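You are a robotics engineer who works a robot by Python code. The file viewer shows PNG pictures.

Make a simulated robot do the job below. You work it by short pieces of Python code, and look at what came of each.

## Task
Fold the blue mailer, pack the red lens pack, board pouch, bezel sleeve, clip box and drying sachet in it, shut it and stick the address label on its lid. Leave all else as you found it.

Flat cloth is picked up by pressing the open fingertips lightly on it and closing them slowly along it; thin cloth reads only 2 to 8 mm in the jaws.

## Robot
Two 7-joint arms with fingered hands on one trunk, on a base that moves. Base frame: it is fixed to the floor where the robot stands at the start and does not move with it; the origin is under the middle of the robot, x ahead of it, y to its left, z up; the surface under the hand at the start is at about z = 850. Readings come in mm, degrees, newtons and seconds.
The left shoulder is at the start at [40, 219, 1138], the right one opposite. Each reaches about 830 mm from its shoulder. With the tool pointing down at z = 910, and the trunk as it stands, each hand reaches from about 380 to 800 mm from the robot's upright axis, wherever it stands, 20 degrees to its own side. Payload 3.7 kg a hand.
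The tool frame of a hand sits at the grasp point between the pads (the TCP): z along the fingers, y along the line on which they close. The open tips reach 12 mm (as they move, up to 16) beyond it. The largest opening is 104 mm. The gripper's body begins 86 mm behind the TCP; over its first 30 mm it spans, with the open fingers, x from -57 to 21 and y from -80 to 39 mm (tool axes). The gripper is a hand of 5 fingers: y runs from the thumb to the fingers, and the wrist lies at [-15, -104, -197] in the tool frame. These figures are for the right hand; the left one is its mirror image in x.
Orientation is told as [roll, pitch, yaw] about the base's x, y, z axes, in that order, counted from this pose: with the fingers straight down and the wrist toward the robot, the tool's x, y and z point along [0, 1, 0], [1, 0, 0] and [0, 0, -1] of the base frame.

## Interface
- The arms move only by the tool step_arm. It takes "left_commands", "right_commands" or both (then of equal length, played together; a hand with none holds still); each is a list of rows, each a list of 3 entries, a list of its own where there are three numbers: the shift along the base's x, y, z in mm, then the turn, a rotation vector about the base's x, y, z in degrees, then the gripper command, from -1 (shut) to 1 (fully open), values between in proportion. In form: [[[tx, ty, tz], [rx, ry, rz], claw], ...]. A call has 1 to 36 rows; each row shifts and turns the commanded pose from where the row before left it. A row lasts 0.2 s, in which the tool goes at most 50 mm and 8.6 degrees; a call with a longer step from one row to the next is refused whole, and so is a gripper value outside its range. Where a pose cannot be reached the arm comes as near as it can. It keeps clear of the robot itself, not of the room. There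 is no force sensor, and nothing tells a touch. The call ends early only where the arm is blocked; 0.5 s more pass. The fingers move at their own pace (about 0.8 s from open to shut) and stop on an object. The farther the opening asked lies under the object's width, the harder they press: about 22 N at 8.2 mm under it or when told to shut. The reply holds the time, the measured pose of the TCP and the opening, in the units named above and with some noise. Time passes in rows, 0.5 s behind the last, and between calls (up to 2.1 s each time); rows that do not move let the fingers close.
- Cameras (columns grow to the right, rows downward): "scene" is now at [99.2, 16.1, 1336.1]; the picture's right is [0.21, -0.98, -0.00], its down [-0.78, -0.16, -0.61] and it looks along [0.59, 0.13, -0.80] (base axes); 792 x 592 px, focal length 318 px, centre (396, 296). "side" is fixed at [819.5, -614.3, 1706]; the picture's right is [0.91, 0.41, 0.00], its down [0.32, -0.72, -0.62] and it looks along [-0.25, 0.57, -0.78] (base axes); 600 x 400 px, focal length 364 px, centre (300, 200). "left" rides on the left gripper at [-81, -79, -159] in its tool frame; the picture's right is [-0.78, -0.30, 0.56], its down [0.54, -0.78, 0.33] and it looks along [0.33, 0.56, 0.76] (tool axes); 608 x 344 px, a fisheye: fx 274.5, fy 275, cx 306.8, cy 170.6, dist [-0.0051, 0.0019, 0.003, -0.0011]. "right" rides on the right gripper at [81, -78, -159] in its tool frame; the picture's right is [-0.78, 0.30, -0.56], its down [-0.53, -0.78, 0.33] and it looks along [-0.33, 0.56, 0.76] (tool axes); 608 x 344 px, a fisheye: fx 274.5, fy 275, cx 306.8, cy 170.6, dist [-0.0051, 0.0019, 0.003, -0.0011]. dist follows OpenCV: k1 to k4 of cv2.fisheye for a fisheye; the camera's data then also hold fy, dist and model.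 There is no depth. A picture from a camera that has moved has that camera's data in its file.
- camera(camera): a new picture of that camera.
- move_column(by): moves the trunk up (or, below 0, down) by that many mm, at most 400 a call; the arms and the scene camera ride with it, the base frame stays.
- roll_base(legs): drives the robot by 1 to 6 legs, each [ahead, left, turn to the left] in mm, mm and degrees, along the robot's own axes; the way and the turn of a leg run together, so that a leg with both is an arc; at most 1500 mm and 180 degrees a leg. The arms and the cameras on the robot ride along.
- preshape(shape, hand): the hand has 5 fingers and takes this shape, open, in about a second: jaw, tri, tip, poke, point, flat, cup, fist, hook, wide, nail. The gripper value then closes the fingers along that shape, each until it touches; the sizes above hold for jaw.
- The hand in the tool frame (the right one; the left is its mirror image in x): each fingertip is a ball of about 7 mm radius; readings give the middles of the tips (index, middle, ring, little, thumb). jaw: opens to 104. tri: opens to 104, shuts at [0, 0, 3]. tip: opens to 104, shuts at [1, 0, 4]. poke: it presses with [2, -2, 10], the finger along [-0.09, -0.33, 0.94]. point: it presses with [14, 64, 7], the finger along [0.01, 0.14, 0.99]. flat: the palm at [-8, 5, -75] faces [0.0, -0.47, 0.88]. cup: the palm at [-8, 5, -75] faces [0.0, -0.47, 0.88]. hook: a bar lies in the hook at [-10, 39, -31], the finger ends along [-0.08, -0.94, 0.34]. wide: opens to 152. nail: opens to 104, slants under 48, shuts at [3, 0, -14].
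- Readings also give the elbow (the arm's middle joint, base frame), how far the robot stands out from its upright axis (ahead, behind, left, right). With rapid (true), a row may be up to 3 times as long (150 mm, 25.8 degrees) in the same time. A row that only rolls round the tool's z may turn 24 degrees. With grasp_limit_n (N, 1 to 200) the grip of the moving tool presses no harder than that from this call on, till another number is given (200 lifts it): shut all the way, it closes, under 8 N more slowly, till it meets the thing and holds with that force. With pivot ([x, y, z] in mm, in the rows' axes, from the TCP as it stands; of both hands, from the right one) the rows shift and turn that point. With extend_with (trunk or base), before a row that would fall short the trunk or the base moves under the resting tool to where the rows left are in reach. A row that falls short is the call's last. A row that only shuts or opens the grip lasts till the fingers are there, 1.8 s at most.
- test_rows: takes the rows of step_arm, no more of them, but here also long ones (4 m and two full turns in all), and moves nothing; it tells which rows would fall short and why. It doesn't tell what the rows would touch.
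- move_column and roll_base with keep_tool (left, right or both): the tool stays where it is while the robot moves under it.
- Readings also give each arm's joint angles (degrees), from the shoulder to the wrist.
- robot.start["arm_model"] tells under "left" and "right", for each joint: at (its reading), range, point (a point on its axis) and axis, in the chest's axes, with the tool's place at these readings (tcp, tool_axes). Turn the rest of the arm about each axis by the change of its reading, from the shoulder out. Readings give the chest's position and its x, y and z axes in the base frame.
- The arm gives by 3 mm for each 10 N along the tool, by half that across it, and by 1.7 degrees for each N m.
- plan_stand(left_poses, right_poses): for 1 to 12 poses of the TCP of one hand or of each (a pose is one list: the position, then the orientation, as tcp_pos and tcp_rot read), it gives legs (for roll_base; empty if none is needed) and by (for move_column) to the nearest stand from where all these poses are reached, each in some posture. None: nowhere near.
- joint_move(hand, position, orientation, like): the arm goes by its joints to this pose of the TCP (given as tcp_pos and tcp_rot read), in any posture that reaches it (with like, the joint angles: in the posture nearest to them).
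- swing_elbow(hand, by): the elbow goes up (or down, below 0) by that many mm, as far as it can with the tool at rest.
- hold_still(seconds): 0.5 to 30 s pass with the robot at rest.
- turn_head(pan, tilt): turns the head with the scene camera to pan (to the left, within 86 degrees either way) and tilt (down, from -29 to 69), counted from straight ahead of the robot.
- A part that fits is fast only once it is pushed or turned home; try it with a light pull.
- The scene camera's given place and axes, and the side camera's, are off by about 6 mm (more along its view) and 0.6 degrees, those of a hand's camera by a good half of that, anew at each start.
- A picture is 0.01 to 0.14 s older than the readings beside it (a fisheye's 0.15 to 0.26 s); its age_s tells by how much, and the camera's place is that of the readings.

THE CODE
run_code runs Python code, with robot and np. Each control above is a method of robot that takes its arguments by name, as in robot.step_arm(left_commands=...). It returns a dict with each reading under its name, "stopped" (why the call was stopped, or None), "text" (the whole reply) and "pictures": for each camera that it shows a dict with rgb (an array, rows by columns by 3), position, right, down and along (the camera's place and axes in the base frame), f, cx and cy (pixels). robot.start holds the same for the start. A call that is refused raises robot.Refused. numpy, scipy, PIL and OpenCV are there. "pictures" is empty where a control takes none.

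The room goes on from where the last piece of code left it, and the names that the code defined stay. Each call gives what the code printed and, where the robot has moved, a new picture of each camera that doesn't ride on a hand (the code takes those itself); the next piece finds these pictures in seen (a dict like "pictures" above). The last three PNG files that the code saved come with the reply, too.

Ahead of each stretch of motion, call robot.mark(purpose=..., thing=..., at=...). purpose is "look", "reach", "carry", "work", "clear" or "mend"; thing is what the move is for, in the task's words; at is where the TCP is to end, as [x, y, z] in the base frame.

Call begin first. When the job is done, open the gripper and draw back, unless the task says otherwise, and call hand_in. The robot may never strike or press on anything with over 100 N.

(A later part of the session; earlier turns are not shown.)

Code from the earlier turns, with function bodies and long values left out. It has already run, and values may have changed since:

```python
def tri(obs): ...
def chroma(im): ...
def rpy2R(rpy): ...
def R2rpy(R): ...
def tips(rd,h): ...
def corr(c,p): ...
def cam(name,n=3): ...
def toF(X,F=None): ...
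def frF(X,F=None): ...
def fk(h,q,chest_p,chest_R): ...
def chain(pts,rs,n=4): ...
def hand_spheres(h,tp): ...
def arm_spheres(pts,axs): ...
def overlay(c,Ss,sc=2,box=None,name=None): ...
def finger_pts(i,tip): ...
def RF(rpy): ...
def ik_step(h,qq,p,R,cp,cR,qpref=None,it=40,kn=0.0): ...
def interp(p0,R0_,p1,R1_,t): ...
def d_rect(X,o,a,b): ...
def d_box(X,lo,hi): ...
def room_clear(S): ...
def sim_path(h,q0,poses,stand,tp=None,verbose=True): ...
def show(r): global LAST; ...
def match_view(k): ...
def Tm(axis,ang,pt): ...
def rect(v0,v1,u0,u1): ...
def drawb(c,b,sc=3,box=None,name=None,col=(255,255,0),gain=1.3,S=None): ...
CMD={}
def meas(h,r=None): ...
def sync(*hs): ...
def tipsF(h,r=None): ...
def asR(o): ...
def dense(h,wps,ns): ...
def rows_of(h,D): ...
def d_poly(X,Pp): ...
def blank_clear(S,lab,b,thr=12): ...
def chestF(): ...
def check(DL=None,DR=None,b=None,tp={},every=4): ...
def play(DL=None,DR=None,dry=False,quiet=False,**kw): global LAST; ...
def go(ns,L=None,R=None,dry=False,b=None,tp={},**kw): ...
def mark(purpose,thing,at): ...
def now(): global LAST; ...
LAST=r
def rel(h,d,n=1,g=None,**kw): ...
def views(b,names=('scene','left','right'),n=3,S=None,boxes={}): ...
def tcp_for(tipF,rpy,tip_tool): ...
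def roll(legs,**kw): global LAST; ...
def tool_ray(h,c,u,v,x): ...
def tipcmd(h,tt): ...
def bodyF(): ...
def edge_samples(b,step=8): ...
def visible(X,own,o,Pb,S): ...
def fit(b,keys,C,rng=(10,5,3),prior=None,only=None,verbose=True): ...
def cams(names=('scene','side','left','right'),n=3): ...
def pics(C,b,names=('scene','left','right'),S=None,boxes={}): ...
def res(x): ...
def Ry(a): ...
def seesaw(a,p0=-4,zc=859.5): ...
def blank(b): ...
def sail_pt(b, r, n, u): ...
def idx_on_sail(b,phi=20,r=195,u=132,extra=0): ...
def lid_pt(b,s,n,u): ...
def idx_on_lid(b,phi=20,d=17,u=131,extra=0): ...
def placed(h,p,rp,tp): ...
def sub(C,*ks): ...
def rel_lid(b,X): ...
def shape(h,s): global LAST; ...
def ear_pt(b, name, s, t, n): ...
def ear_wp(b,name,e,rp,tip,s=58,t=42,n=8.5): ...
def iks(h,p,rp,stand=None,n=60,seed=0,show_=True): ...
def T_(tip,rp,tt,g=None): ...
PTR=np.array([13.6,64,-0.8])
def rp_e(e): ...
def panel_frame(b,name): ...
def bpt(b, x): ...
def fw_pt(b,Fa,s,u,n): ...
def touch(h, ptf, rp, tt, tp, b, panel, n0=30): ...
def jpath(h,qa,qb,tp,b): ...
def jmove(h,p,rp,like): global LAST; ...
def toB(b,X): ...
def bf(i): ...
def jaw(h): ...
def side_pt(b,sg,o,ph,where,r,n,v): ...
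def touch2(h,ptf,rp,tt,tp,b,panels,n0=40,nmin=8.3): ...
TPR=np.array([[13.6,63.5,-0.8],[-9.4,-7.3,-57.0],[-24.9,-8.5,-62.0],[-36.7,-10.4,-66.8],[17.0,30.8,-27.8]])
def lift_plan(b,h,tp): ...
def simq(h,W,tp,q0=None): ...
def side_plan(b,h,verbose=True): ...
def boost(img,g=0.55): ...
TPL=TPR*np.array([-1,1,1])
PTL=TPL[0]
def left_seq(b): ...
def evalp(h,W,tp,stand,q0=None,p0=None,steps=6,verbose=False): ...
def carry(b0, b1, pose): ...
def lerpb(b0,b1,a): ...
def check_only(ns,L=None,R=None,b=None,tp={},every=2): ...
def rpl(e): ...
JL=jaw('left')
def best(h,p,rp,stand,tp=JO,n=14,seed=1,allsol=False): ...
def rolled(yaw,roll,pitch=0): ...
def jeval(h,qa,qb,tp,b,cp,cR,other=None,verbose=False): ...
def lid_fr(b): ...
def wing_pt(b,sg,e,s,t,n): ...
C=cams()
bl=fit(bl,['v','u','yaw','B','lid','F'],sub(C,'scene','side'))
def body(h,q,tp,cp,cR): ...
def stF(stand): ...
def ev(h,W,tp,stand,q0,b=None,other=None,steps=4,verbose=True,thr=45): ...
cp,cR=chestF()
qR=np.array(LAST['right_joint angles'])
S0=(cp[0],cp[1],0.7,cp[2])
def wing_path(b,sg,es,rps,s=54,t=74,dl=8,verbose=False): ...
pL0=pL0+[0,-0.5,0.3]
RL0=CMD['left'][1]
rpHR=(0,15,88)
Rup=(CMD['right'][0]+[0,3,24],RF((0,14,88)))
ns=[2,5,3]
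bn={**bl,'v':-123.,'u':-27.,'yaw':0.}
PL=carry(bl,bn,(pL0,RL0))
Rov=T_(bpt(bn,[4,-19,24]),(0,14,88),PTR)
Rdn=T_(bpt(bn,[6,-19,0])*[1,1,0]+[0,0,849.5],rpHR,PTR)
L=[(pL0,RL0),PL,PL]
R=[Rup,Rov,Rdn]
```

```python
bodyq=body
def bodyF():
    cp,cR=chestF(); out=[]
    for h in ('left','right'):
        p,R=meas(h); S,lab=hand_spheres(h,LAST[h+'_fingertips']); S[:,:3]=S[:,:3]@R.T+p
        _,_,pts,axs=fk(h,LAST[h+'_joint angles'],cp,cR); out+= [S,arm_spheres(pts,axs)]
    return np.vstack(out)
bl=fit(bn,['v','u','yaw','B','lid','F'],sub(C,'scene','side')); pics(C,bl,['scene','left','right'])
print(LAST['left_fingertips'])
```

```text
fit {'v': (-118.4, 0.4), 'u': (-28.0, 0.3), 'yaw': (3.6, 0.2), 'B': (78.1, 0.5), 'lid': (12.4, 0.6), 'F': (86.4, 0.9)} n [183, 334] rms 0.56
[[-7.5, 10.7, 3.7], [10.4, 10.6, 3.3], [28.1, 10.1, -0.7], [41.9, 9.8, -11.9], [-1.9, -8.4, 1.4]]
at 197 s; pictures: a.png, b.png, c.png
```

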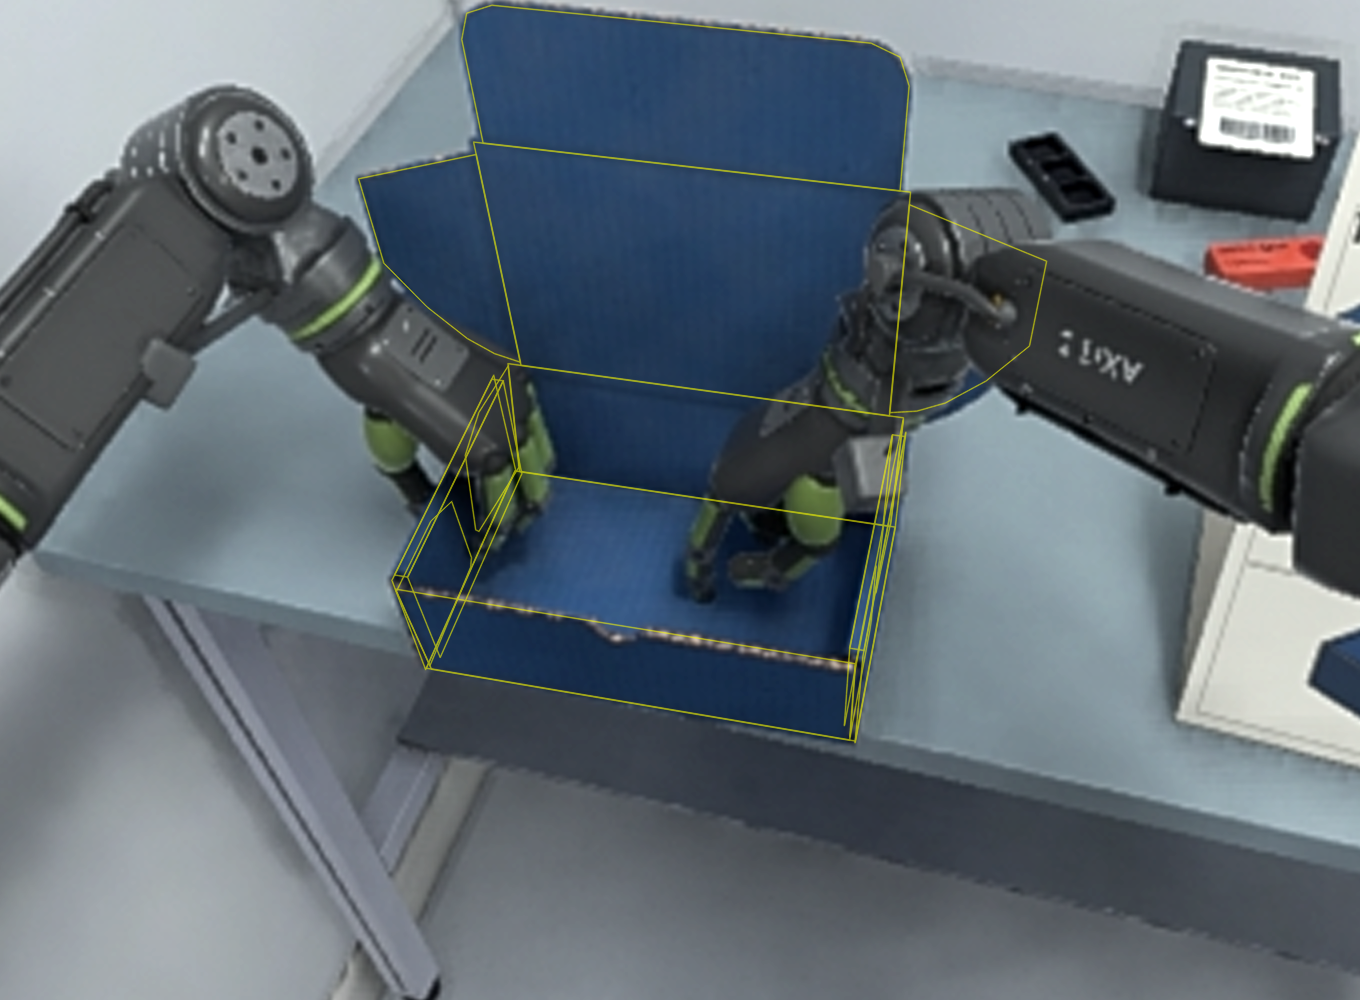

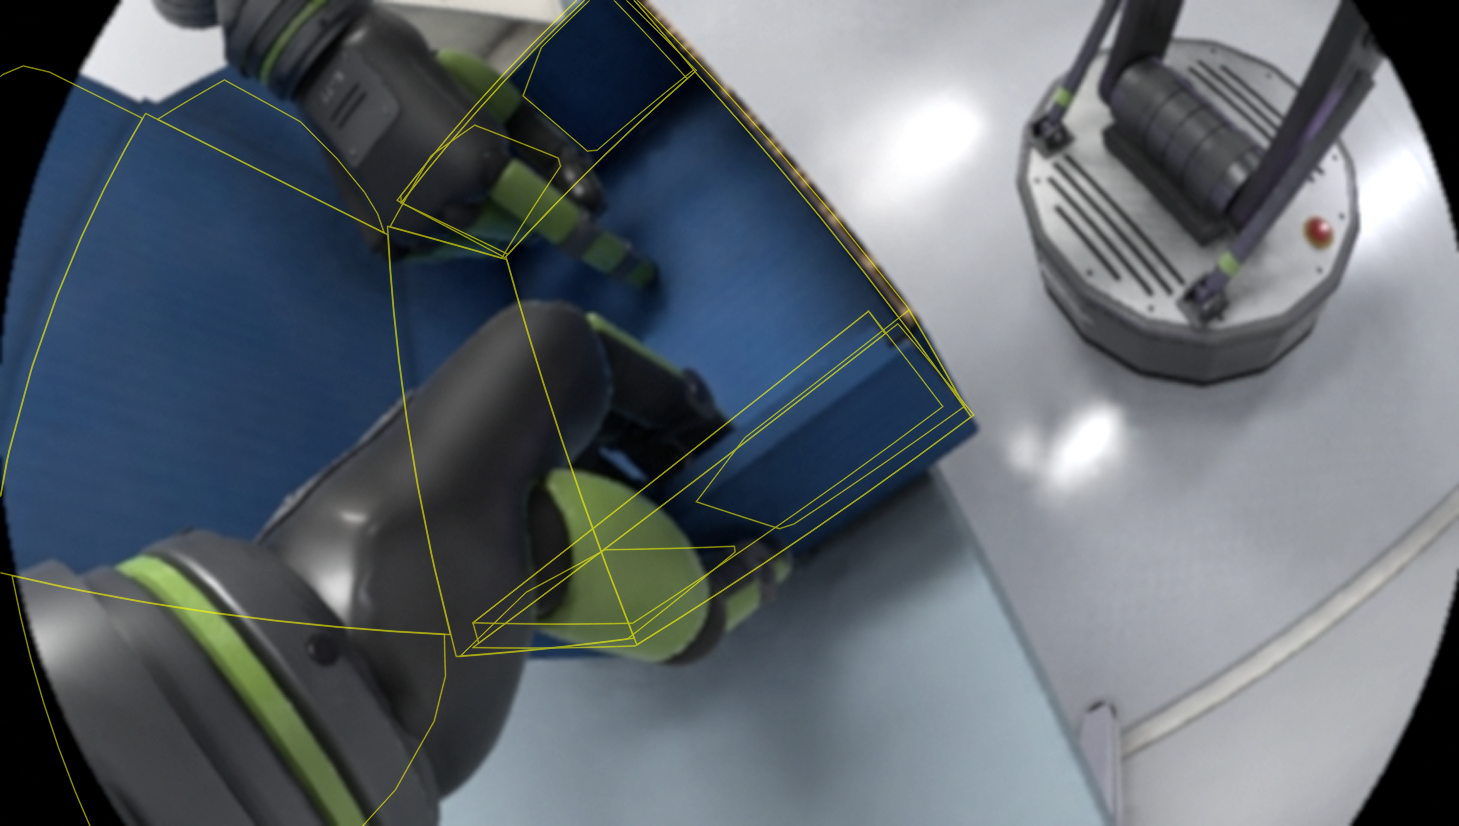

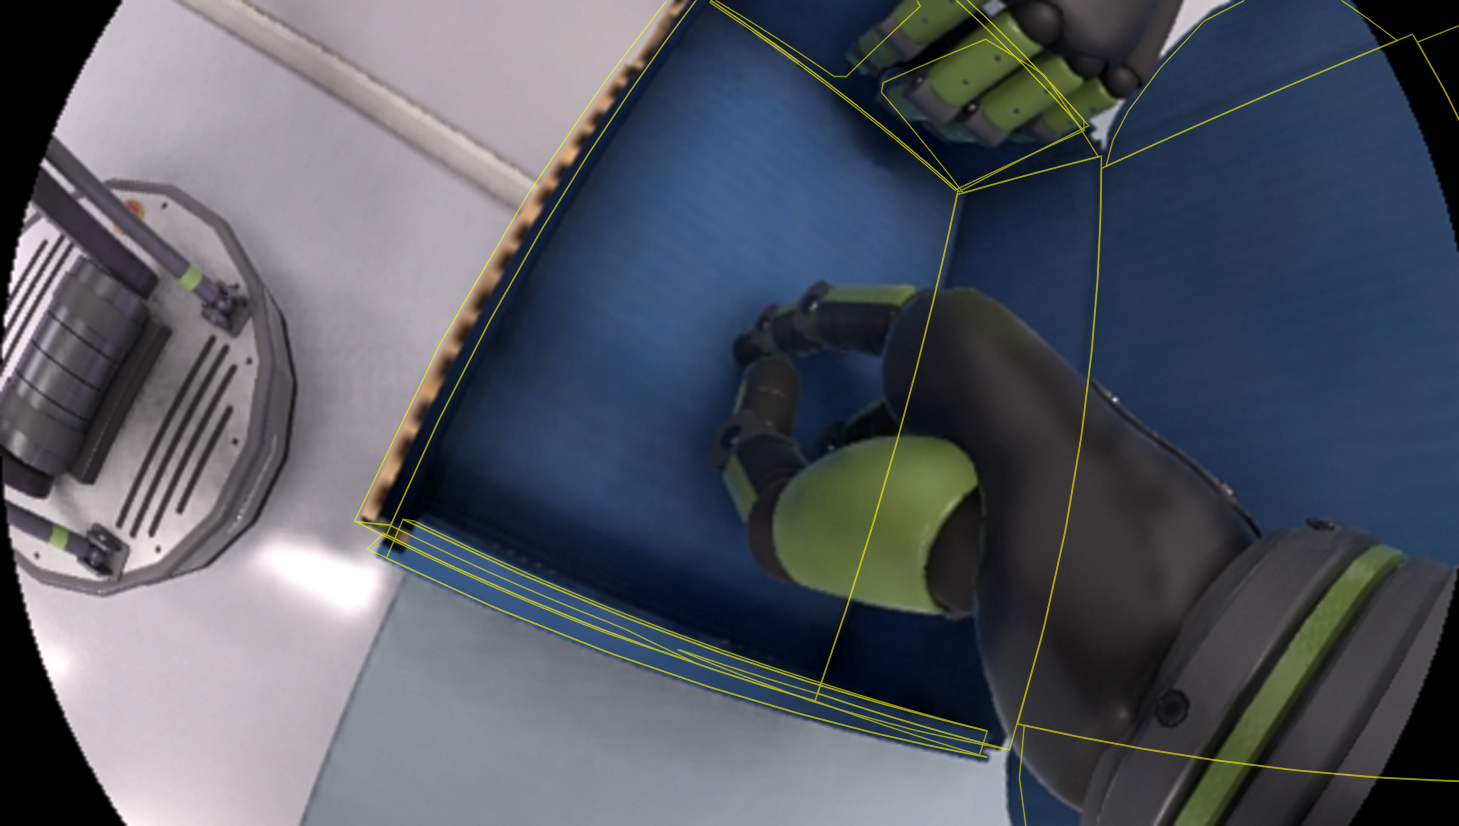

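```python
b_=fit({**bl,'B':82,'lid':8.5},['v','u','yaw','lid','F'],sub(C,'scene','side'))
b2_=fit({**bl,'B':82,'lid':8.5},['v','u','yaw','B','lid','F'],sub(C,'right'))
bl=b_
rpsL=[(0,12,-12),(0,-5,-52)]
W,Bs=wing_path(bl,1,[0,30,60,90,128],rpsL,s=52,t=104,dl=10)
pL,RL=CMD['left']
L=[(pL+[0,0,3],RL,-0.4),(pL+[-4,2,62],(0,5,-86),-0.3),(W[0][0]+[-50,-5,10],(0,10,-35),0.2),(W[0][0]+[6,0,42],rpsL[0],0.5)]
ns=[2,3,7,4]
go(ns,L=L,dry=True,b=bl,tp={'left':JL})
S,lab=placed('left',L[-1][0],rpsL[0],TPL); print(blank_clear(S,lab,bl,40)); S,lab=placed('left',L[-1][0],rpsL[0],JL(1)); print(blank_clear(S,lab,bl,40))
```

```text
fit {'v': (-117.1, 0.3), 'u': (-27.9, 0.3), 'yaw': (3.4, 0.2), 'lid': (7.7, 0.2), 'F': (85.0, 0.9)} n [187, 345] rms 0.65
fit {'v': (-121.1, 0.1), 'u': (-29.0, 0.1), 'yaw': (3.0, 0.1), 'B': (77.8, 1.4), 'lid': (54.6, 3.9), 'F': (91.8, 0.2)} n [120] rms 0.37
  row 0 left {'eFL': (2, 'f0'), 'eBL': (3, 'f1'), 'oL': (5, 'f0'), 'iL': (-2, 'f0')}
  row 4 left {'sL': (9, 'f1'), 'iL': (9, 'f1')}
 check {'ltable': (22, 0)} {'left': [64, 46, -28, 76, 58, -99, -2], 'right': [78, -13, -104, 33, -70, 58, 132]}
 max step {'left_commands': (24, np.float64(7.3))}
 test: ['every row is in reach']
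{'wL': (18, 'f0')}
{'wL': (16, 'f0')}
at 197 s; pictures: scene, side
```

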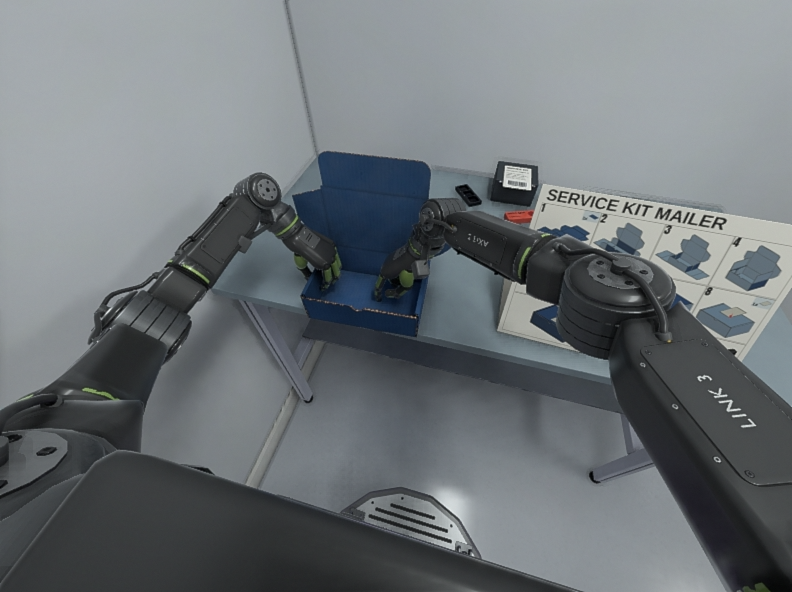

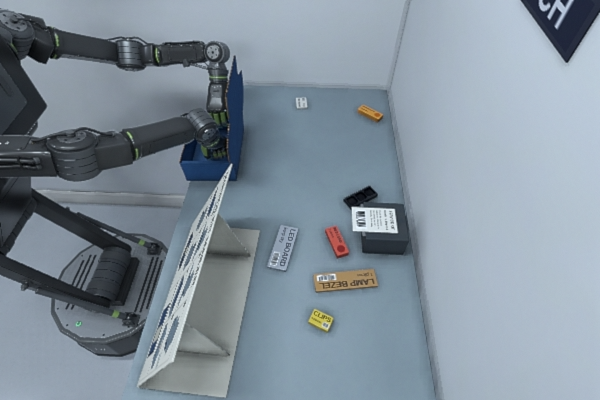

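```python
mark('reach','left wing of the lid',W[0][0])
go(ns,L=L); shape('left','point')
C=cams(); bl=fit(bl,['v','u','yaw','lid','F','oL'],sub(C,'scene','side')); pics(C,bl,['scene','left','right'])
```

```text
t=201.1 stopped=None
 left: F [ -81.8  164.8 1088.3] rpy [  0.   12.  -11.8] open 75.6 jaw elb [-386.  219. 1148.] q [  64   46  -27   77   58 -100   -2]
 right: F [-104.6 -104.4  871.7] rpy [ 0.2 13.3 88. ] open 0.0 point elb [-295. -366. 1166.] q [  79  -11 -104   37  -70   57  134]
 robot F [-638. -224.] hd 0.7 chest z 1229.5
 left joints allow a turn about the tool's z of: [60.0, -130.0]
 dev {'left': [0.3, 0.0, 2.2], 'right': [1.0, 4.1, 6.4]}
left point [[-13.8, 66.2, -1.1], [9.0, -7.9, -54.4], [25.5, -10.1, -59.3], [36.8, -9.7, -61.3], [-18.7, 33.4, -27.0]] None
fit {'v': (-116.9, 0.3), 'u': (-23.9, 0.3), 'yaw': (3.3, 0.1), 'lid': (7.6, 0.2), 'F': (84.6, 0.8), 'oL': (87.4, 0.5)} n [274, 395] rms 0.76
at 203 s; pictures: scene, side, a.png, b.png, c.png
```

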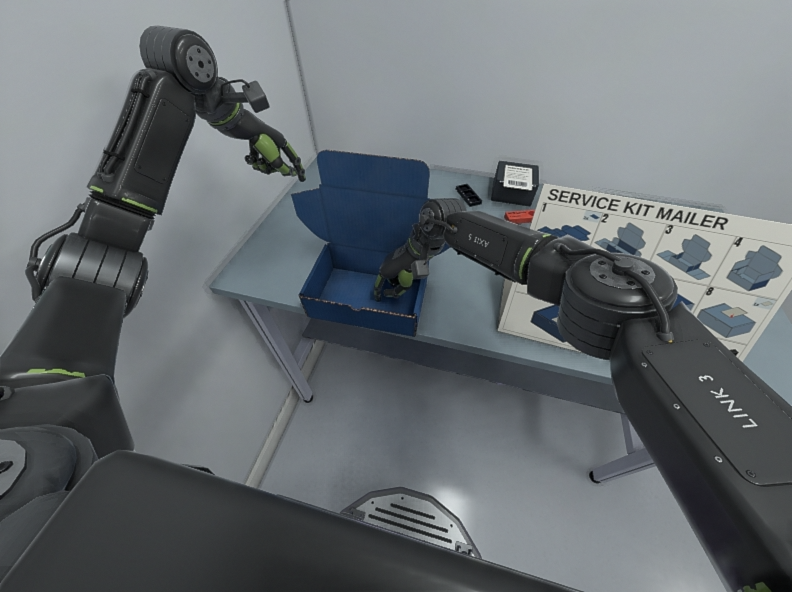

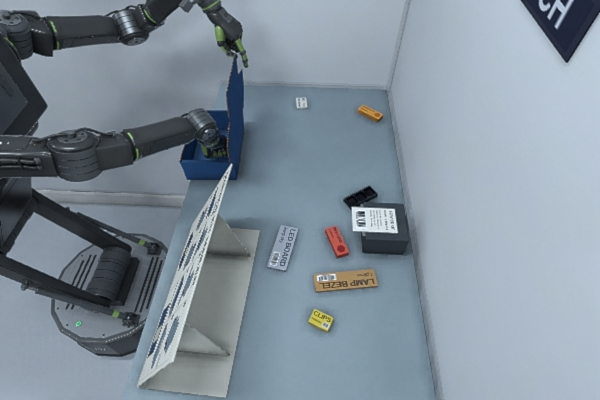

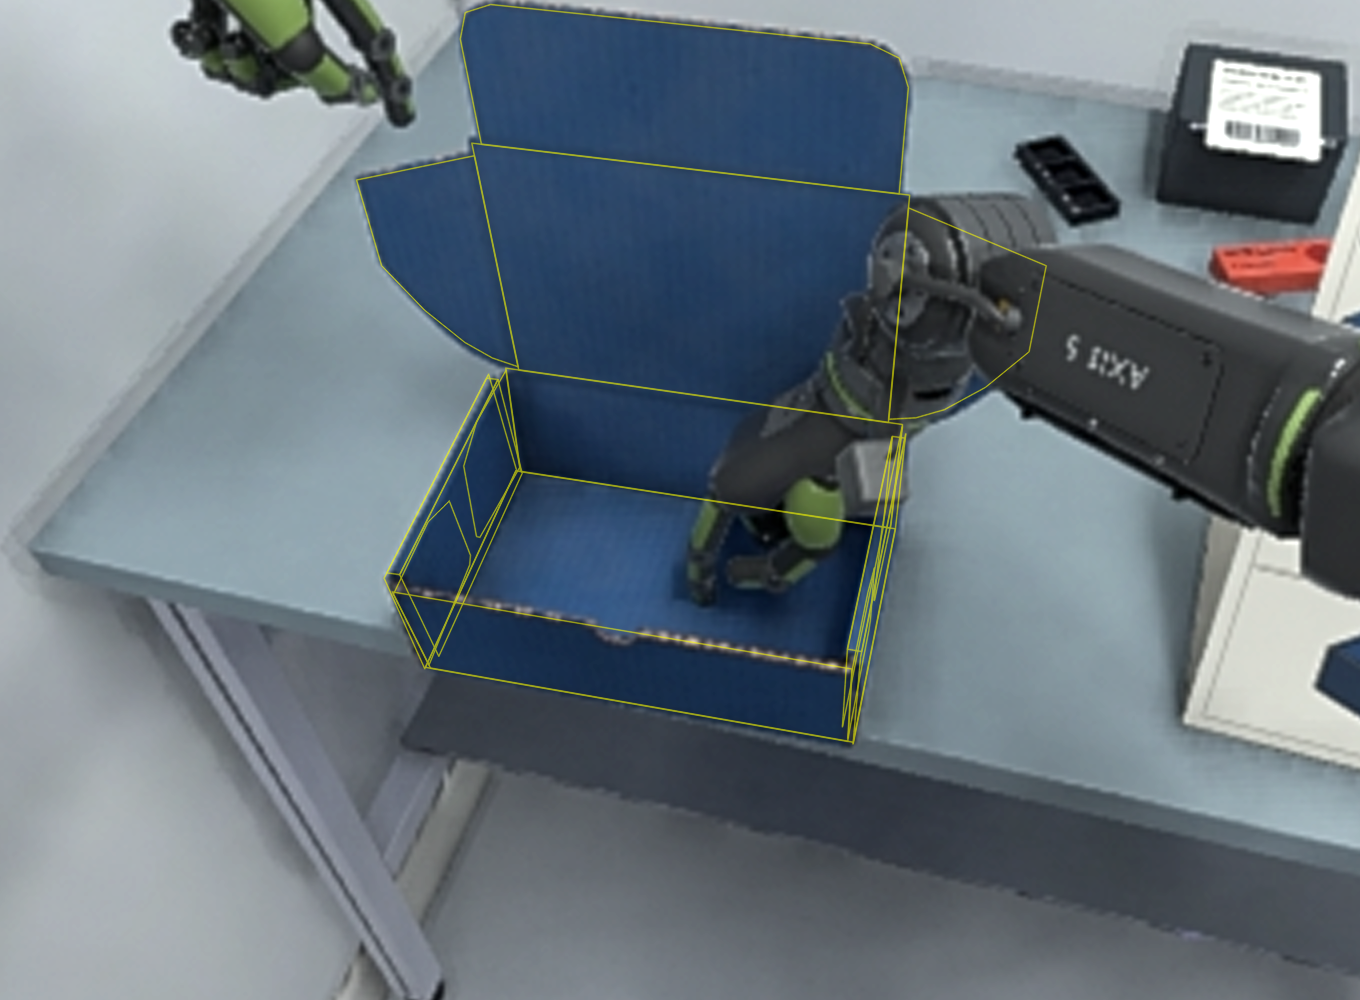

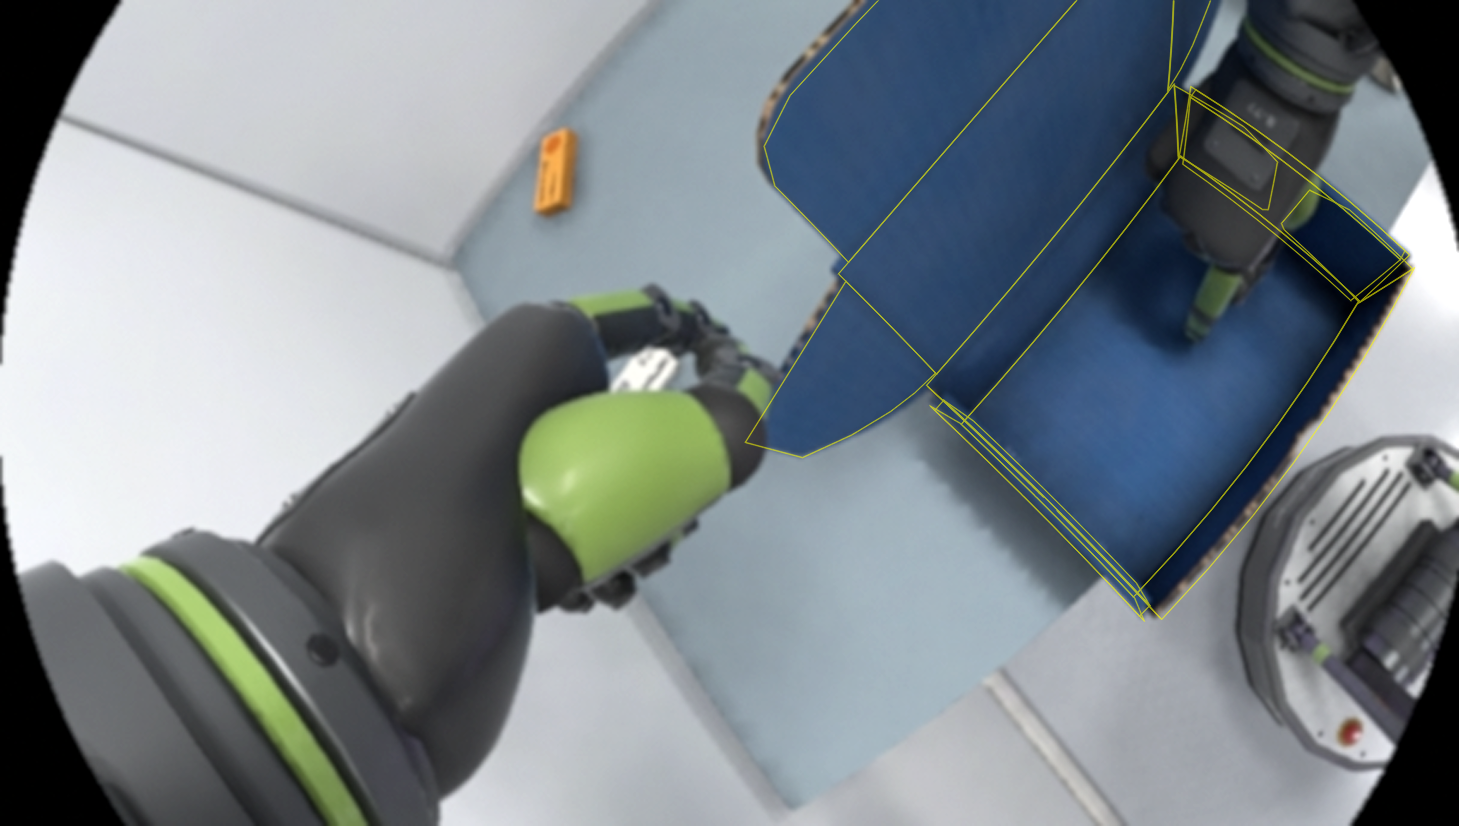

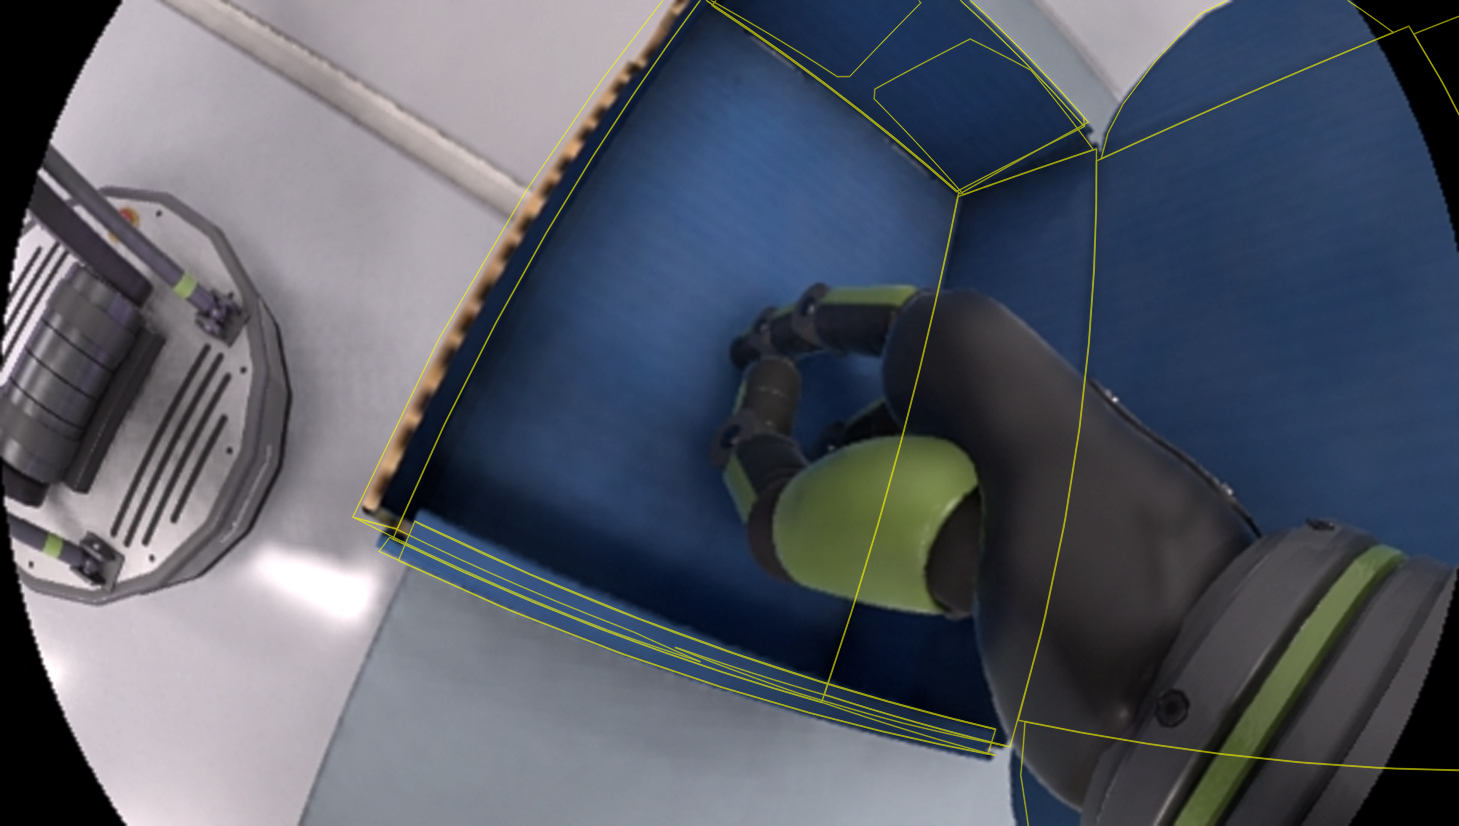

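```python
bl['oL']=88.5
cp,cR=chestF()
SR,labR,_=bodyq('right',LAST['right_joint angles'],LAST['right_fingertips'],cp,cR)
for tl in (0,8,16): print(tl,{k:v for k,v in blank_clear(SR,labR,{**bl,'lid':bl['lid']+tl},25).items() if k in('lid','tuck','wR','B')})
es=[0,20,40,60,80,100,115,128]
W,Bs=wing_path(bl,1,es,rpsL,s=52,t=104,dl=12,verbose=True)
L1=[(W[0][0]+[12,0,8],rpsL[0])]+W[:5]; n1=[3,1,1,1,1,1]
go(n1,L=L1,dry=True,b=lambda i:([bl]*3+Bs)[i],tp={'left':TPL})
for w,b in zip(W,Bs): print(toB(bl,w[0]+asR(w[1])@PTL).round(),np.round(w[1]))
```

```text
0 {'B': (23, 'f3'), 'lid': (21, 'palm'), 'wR': (21, 'arm')}
8 {'B': (23, 'f3'), 'lid': (11, 'wrist'), 'tuck': (9, 'wrist'), 'wR': (7, 'arm')}
16 {'B': (23, 'f3'), 'lid': (-7, 'wrist'), 'tuck': (-9, 'wrist'), 'wR': (-8, 'wrist')}
   e 0 n 9.0 f0
   e 20 n 8.5 f0
   e 40 n 8.5 f0
   e 60 n 8.5 f0
   e 80 n 8.5 f0
   e 100 n 8.5 f0
   e 115 n 8.5 f0
   e 128 n 8.5 f0
  row 4 left {'wL': (0, 'f0')}
  row 7 left {'wL': (0, 'f0')}
 check {} {'left': [41, 55, -16, 91, 76, -85, -23], 'right': [78, -12, -104, 35, -70, 58, 133]}
 max step {'left_commands': (29, np.float64(6.8))}
 test: ['every row is in reach']
[ 97. 161. 180.] [  0.  12. -12.]
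[ 66. 161. 179.] [  0.   9. -18.]
[ 49. 154. 177.] [  0.   7. -24.]
[ 37. 142. 176.] [  0.   4. -31.]
[ 35. 126. 179.] [  0.   1. -37.]
[ 35. 108. 181.] [  0.  -1. -43.]
[ 37.  95. 181.] [  0.  -3. -48.]
[ 42.  84. 181.] [  0.  -5. -52.]
at 203 s; pictures: scene, side
```

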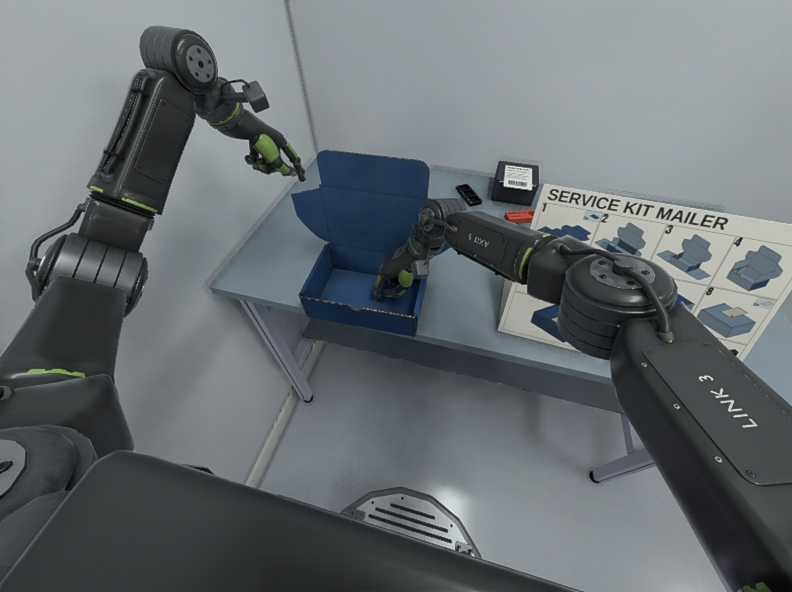

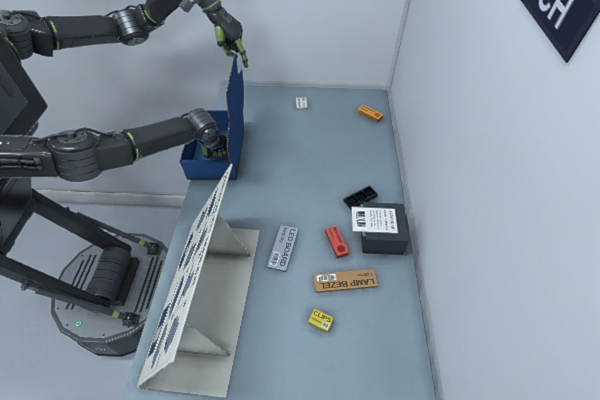

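```python
def wing_path(b,sg,es,rps,s=52,t=104,dl=16,verbose=False):
    W=[];Bs=[]; h='left' if sg>0 else 'right'; tt=PTL if sg>0 else PTR; tp=TPL if sg>0 else TPR; k='wL' if sg>0 else 'wR'
    for e in es:
        d=dl*np.interp(e,[0,20,50,70,90,115],[0,.8,1,.75,.4,0]); bb={**b,'lid':b['lid']+np.degrees(d/t),k:e}
        rp=tuple(np.interp(e,[0,128],[rps[0][i],rps[1][i]]) for i in range(3))
        p,n,l=touch2(h,lambda n:wing_pt(bb,sg,e,s,t,n),rp,tt,tp,bb,[k],n0=45)
        if verbose: print('   e',e,'n',n,l)
        W.append((p,rp)); Bs.append(bb)
    return W,Bs
es=[0,20,40,60,80,95]
W,Bs=wing_path(bl,1,es,rpsL)
L1=[(W[0][0]+[10,0,6],rpsL[0])]+W[1:]; n1=[3,3,1,1,1,1]
mark('work','left wing of the lid',W[-1][0])
go(n1,L=L1)
C=cams(); b_=fit({**bl,'wL':90,'lid':10},['v','u','yaw','lid','wL'],sub(C,'scene','side')); pics(C,b_,['scene','left','side'])
```

```text
t=205.2 stopped=None
 left: F [-130.1  145.9 1029. ] rpy [  0.2  -0.6 -41.8] open 95.7 point elb [-465.  251. 1098.] q [ 40  55 -15  91  79 -85 -28]
 right: F [-105.6 -104.2  873.4] rpy [ 0.4 13.  88.1] open 95.8 point elb [-294. -364. 1166.] q [  79  -10 -103   37  -70   57  134]
 robot F [-638. -224.] hd 0.7 chest z 1230.0
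 left joints allow a turn about the tool's z of: [130.0, -200.0]
 dev {'left': [1.4, 2.9, 1.0], 'right': [-0.0, 4.2, 8.1]}
fit {'v': (-117.9, 0.3), 'u': (-24.2, 0.3), 'yaw': (4.0, 0.2), 'lid': (16.6, 0.2), 'wL': (94.0, 0.7)} n [243, 339] rms 0.77
at 205 s; pictures: scene, side, a.png, b.png, c.png
```

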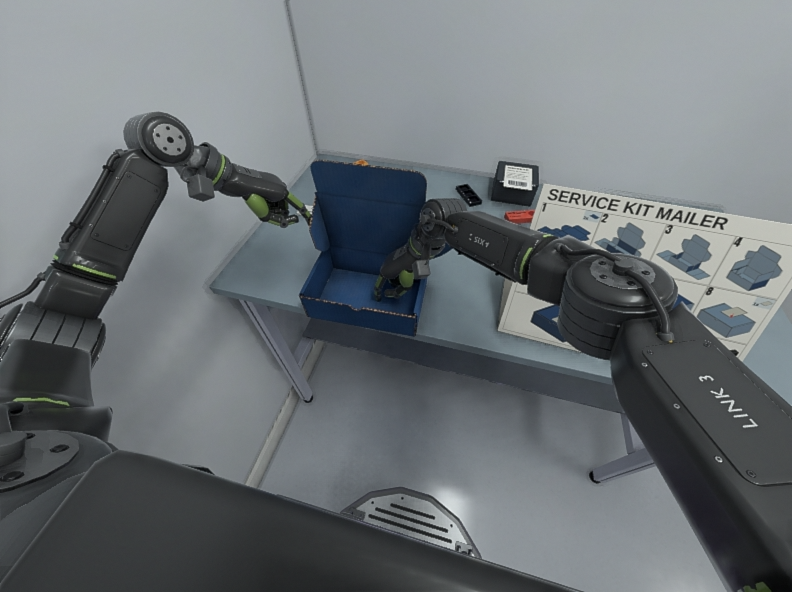

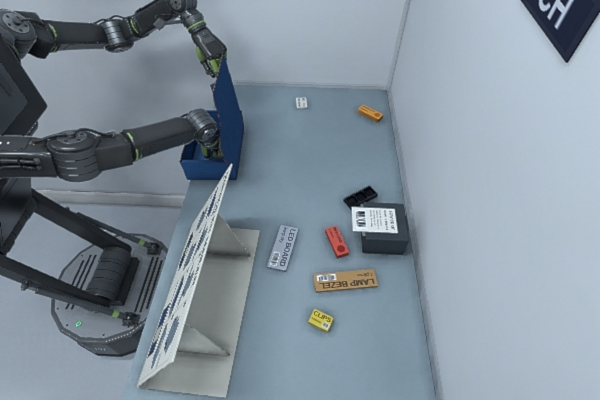

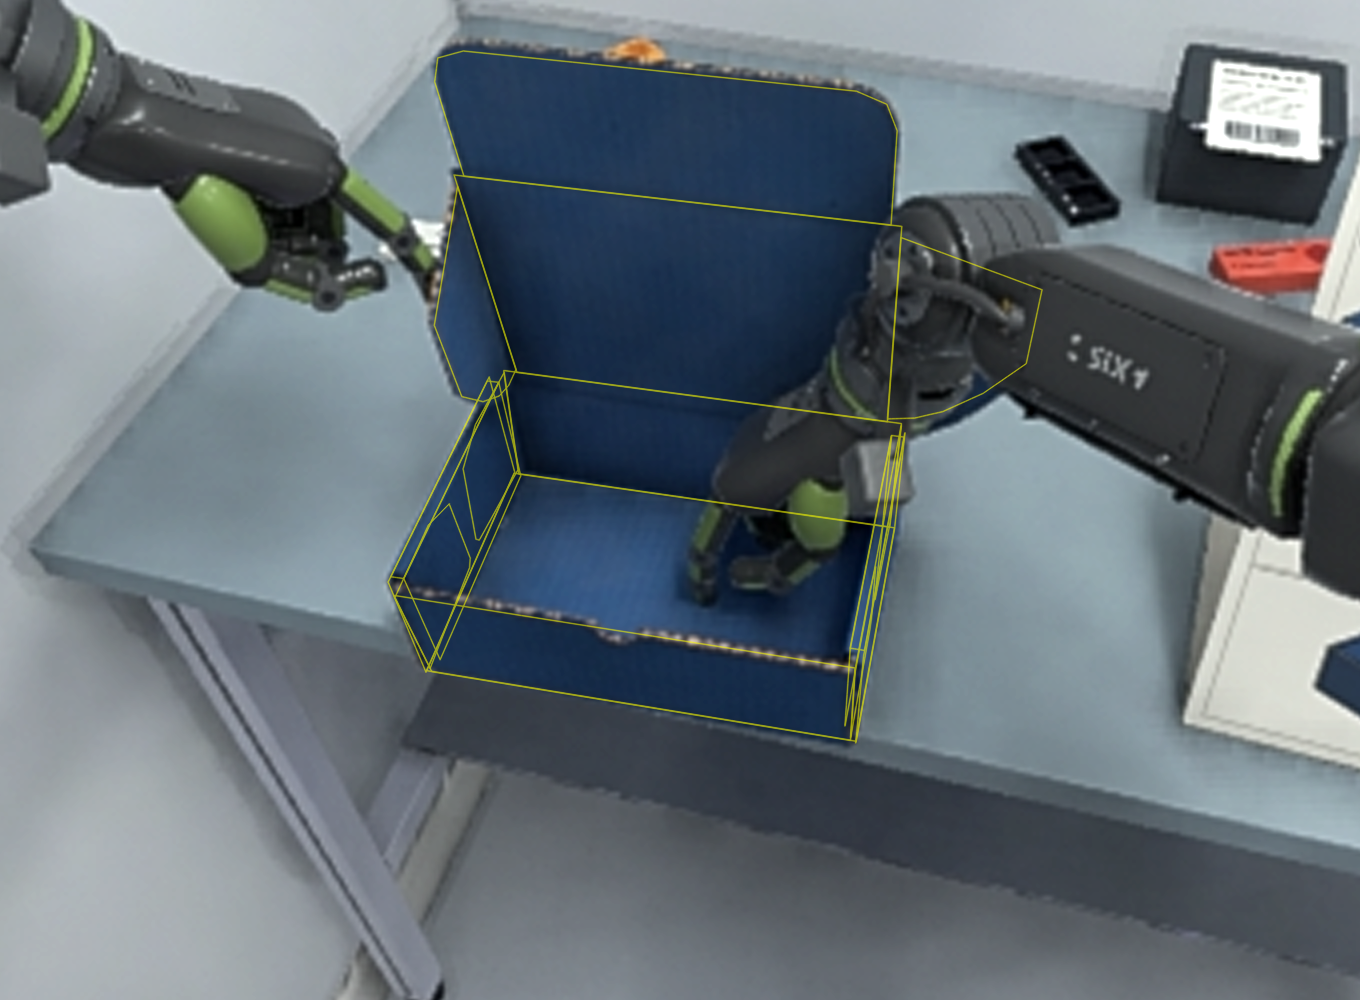

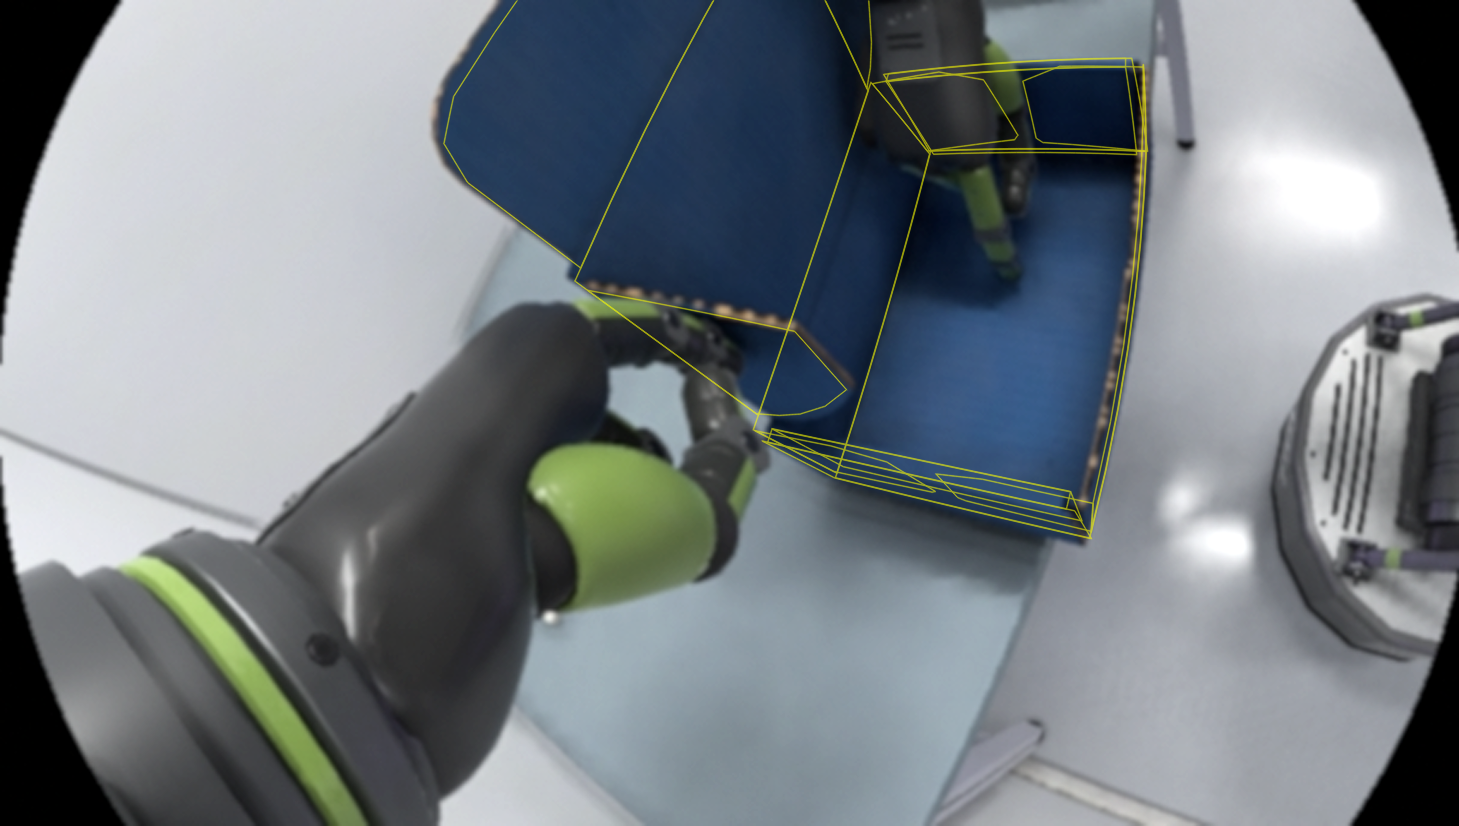

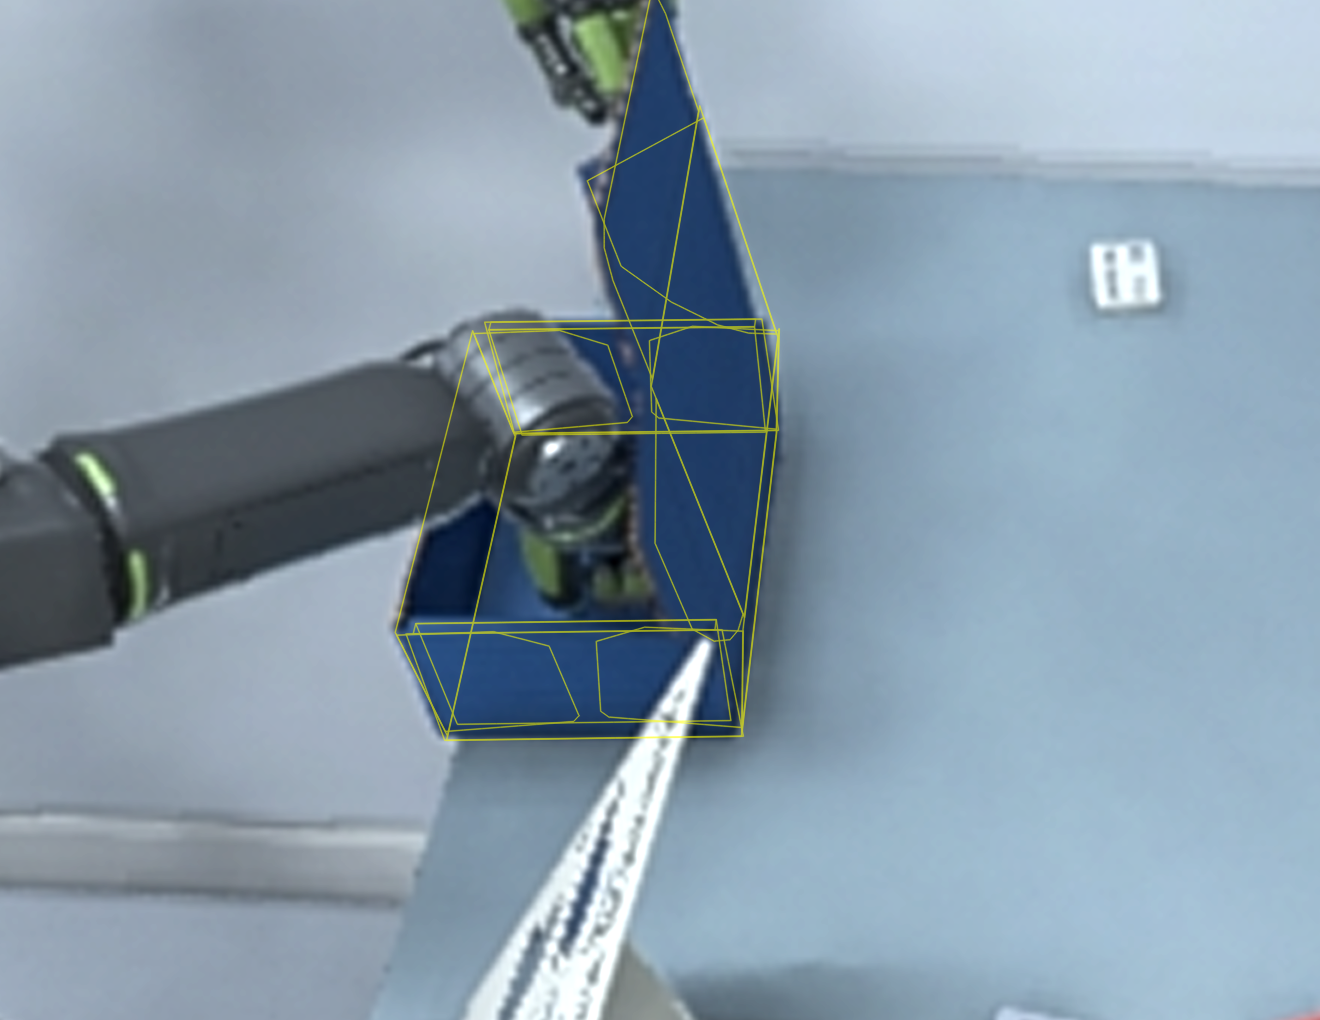

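```python
def in_wing(b,sg,X):
    k='wL' if sg>0 else 'wR'; o=wing_pt(b,sg,b[k],0,0,0)
    return np.array([(X-o)@(wing_pt(b,sg,b[k],*e)-o) for e in np.eye(3)])
stn=in_wing(b_,1,tipsF('left')[0]); print(stn.round(1),'cmd',in_wing(b_,1,CMD['left'][0]+CMD['left'][1]@PTL).round(1))
bq={**bl,'v':b_['v'],'u':b_['u'],'yaw':b_['yaw']}
off=in_wing(b_,1,CMD['left'][0]+CMD['left'][1]@PTL)
L2=[T_(wing_pt({**bq,'lid':l},1,e,off[0]+ds,off[1],off[2]),(0,np.interp(e,[95,129],[-1,-5]),np.interp(e,[95,129],[-42,-52])),PTL) for e,l,ds in ((112,13,1),(129,10,2))]
print([toB(bq,w[0]+asR(w[1])@PTL).round() for w in L2])
go([1,2],L=L2)
C=cams(); b_=fit({**bq,'wL':128,'lid':10},['v','u','yaw','lid','wL'],sub(C,'scene','side')); print(in_wing(b_,1,tipsF('left')[0]).round(1)); pics(C,b_,['scene','left','right'])
```

```text
[ 37.6 108.2  11.1] cmd [ 38.3 108.7   6.5]
[array([ 39., 100., 181.]), array([ 48.,  89., 184.])]
t=206.3 stopped=None
 left: F [-103.9  127.3 1031.3] rpy [  0.1  -5.2 -52. ] open 0.0 point elb [-439.  232. 1096.] q [ 46  49 -17  81  83 -86 -42]
 right: F [-105.1 -105.1  873.3] rpy [ 0.4 13.1 88.1] open 95.8 point elb [-294. -364. 1166.] q [  79  -10 -103   37  -70   57  133]
 robot F [-638. -224.] hd 0.7 chest z 1230.0
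 left joints allow a turn about the tool's z of: [70.0, -220.0]
 dev {'left': [0.5, 1.5, 2.5], 'right': [0.5, 3.4, 8.0]}
fit {'v': (-116.9, 0.3), 'u': (-24.1, 0.2), 'yaw': (3.2, 0.1), 'lid': (3.8, 0.2), 'wL': (124.2, 2.2)} n [249, 392] rms 0.69
[ 52.4 107.4  13.1]
at 206 s; pictures: scene, side, a.png, b.png, c.png
```

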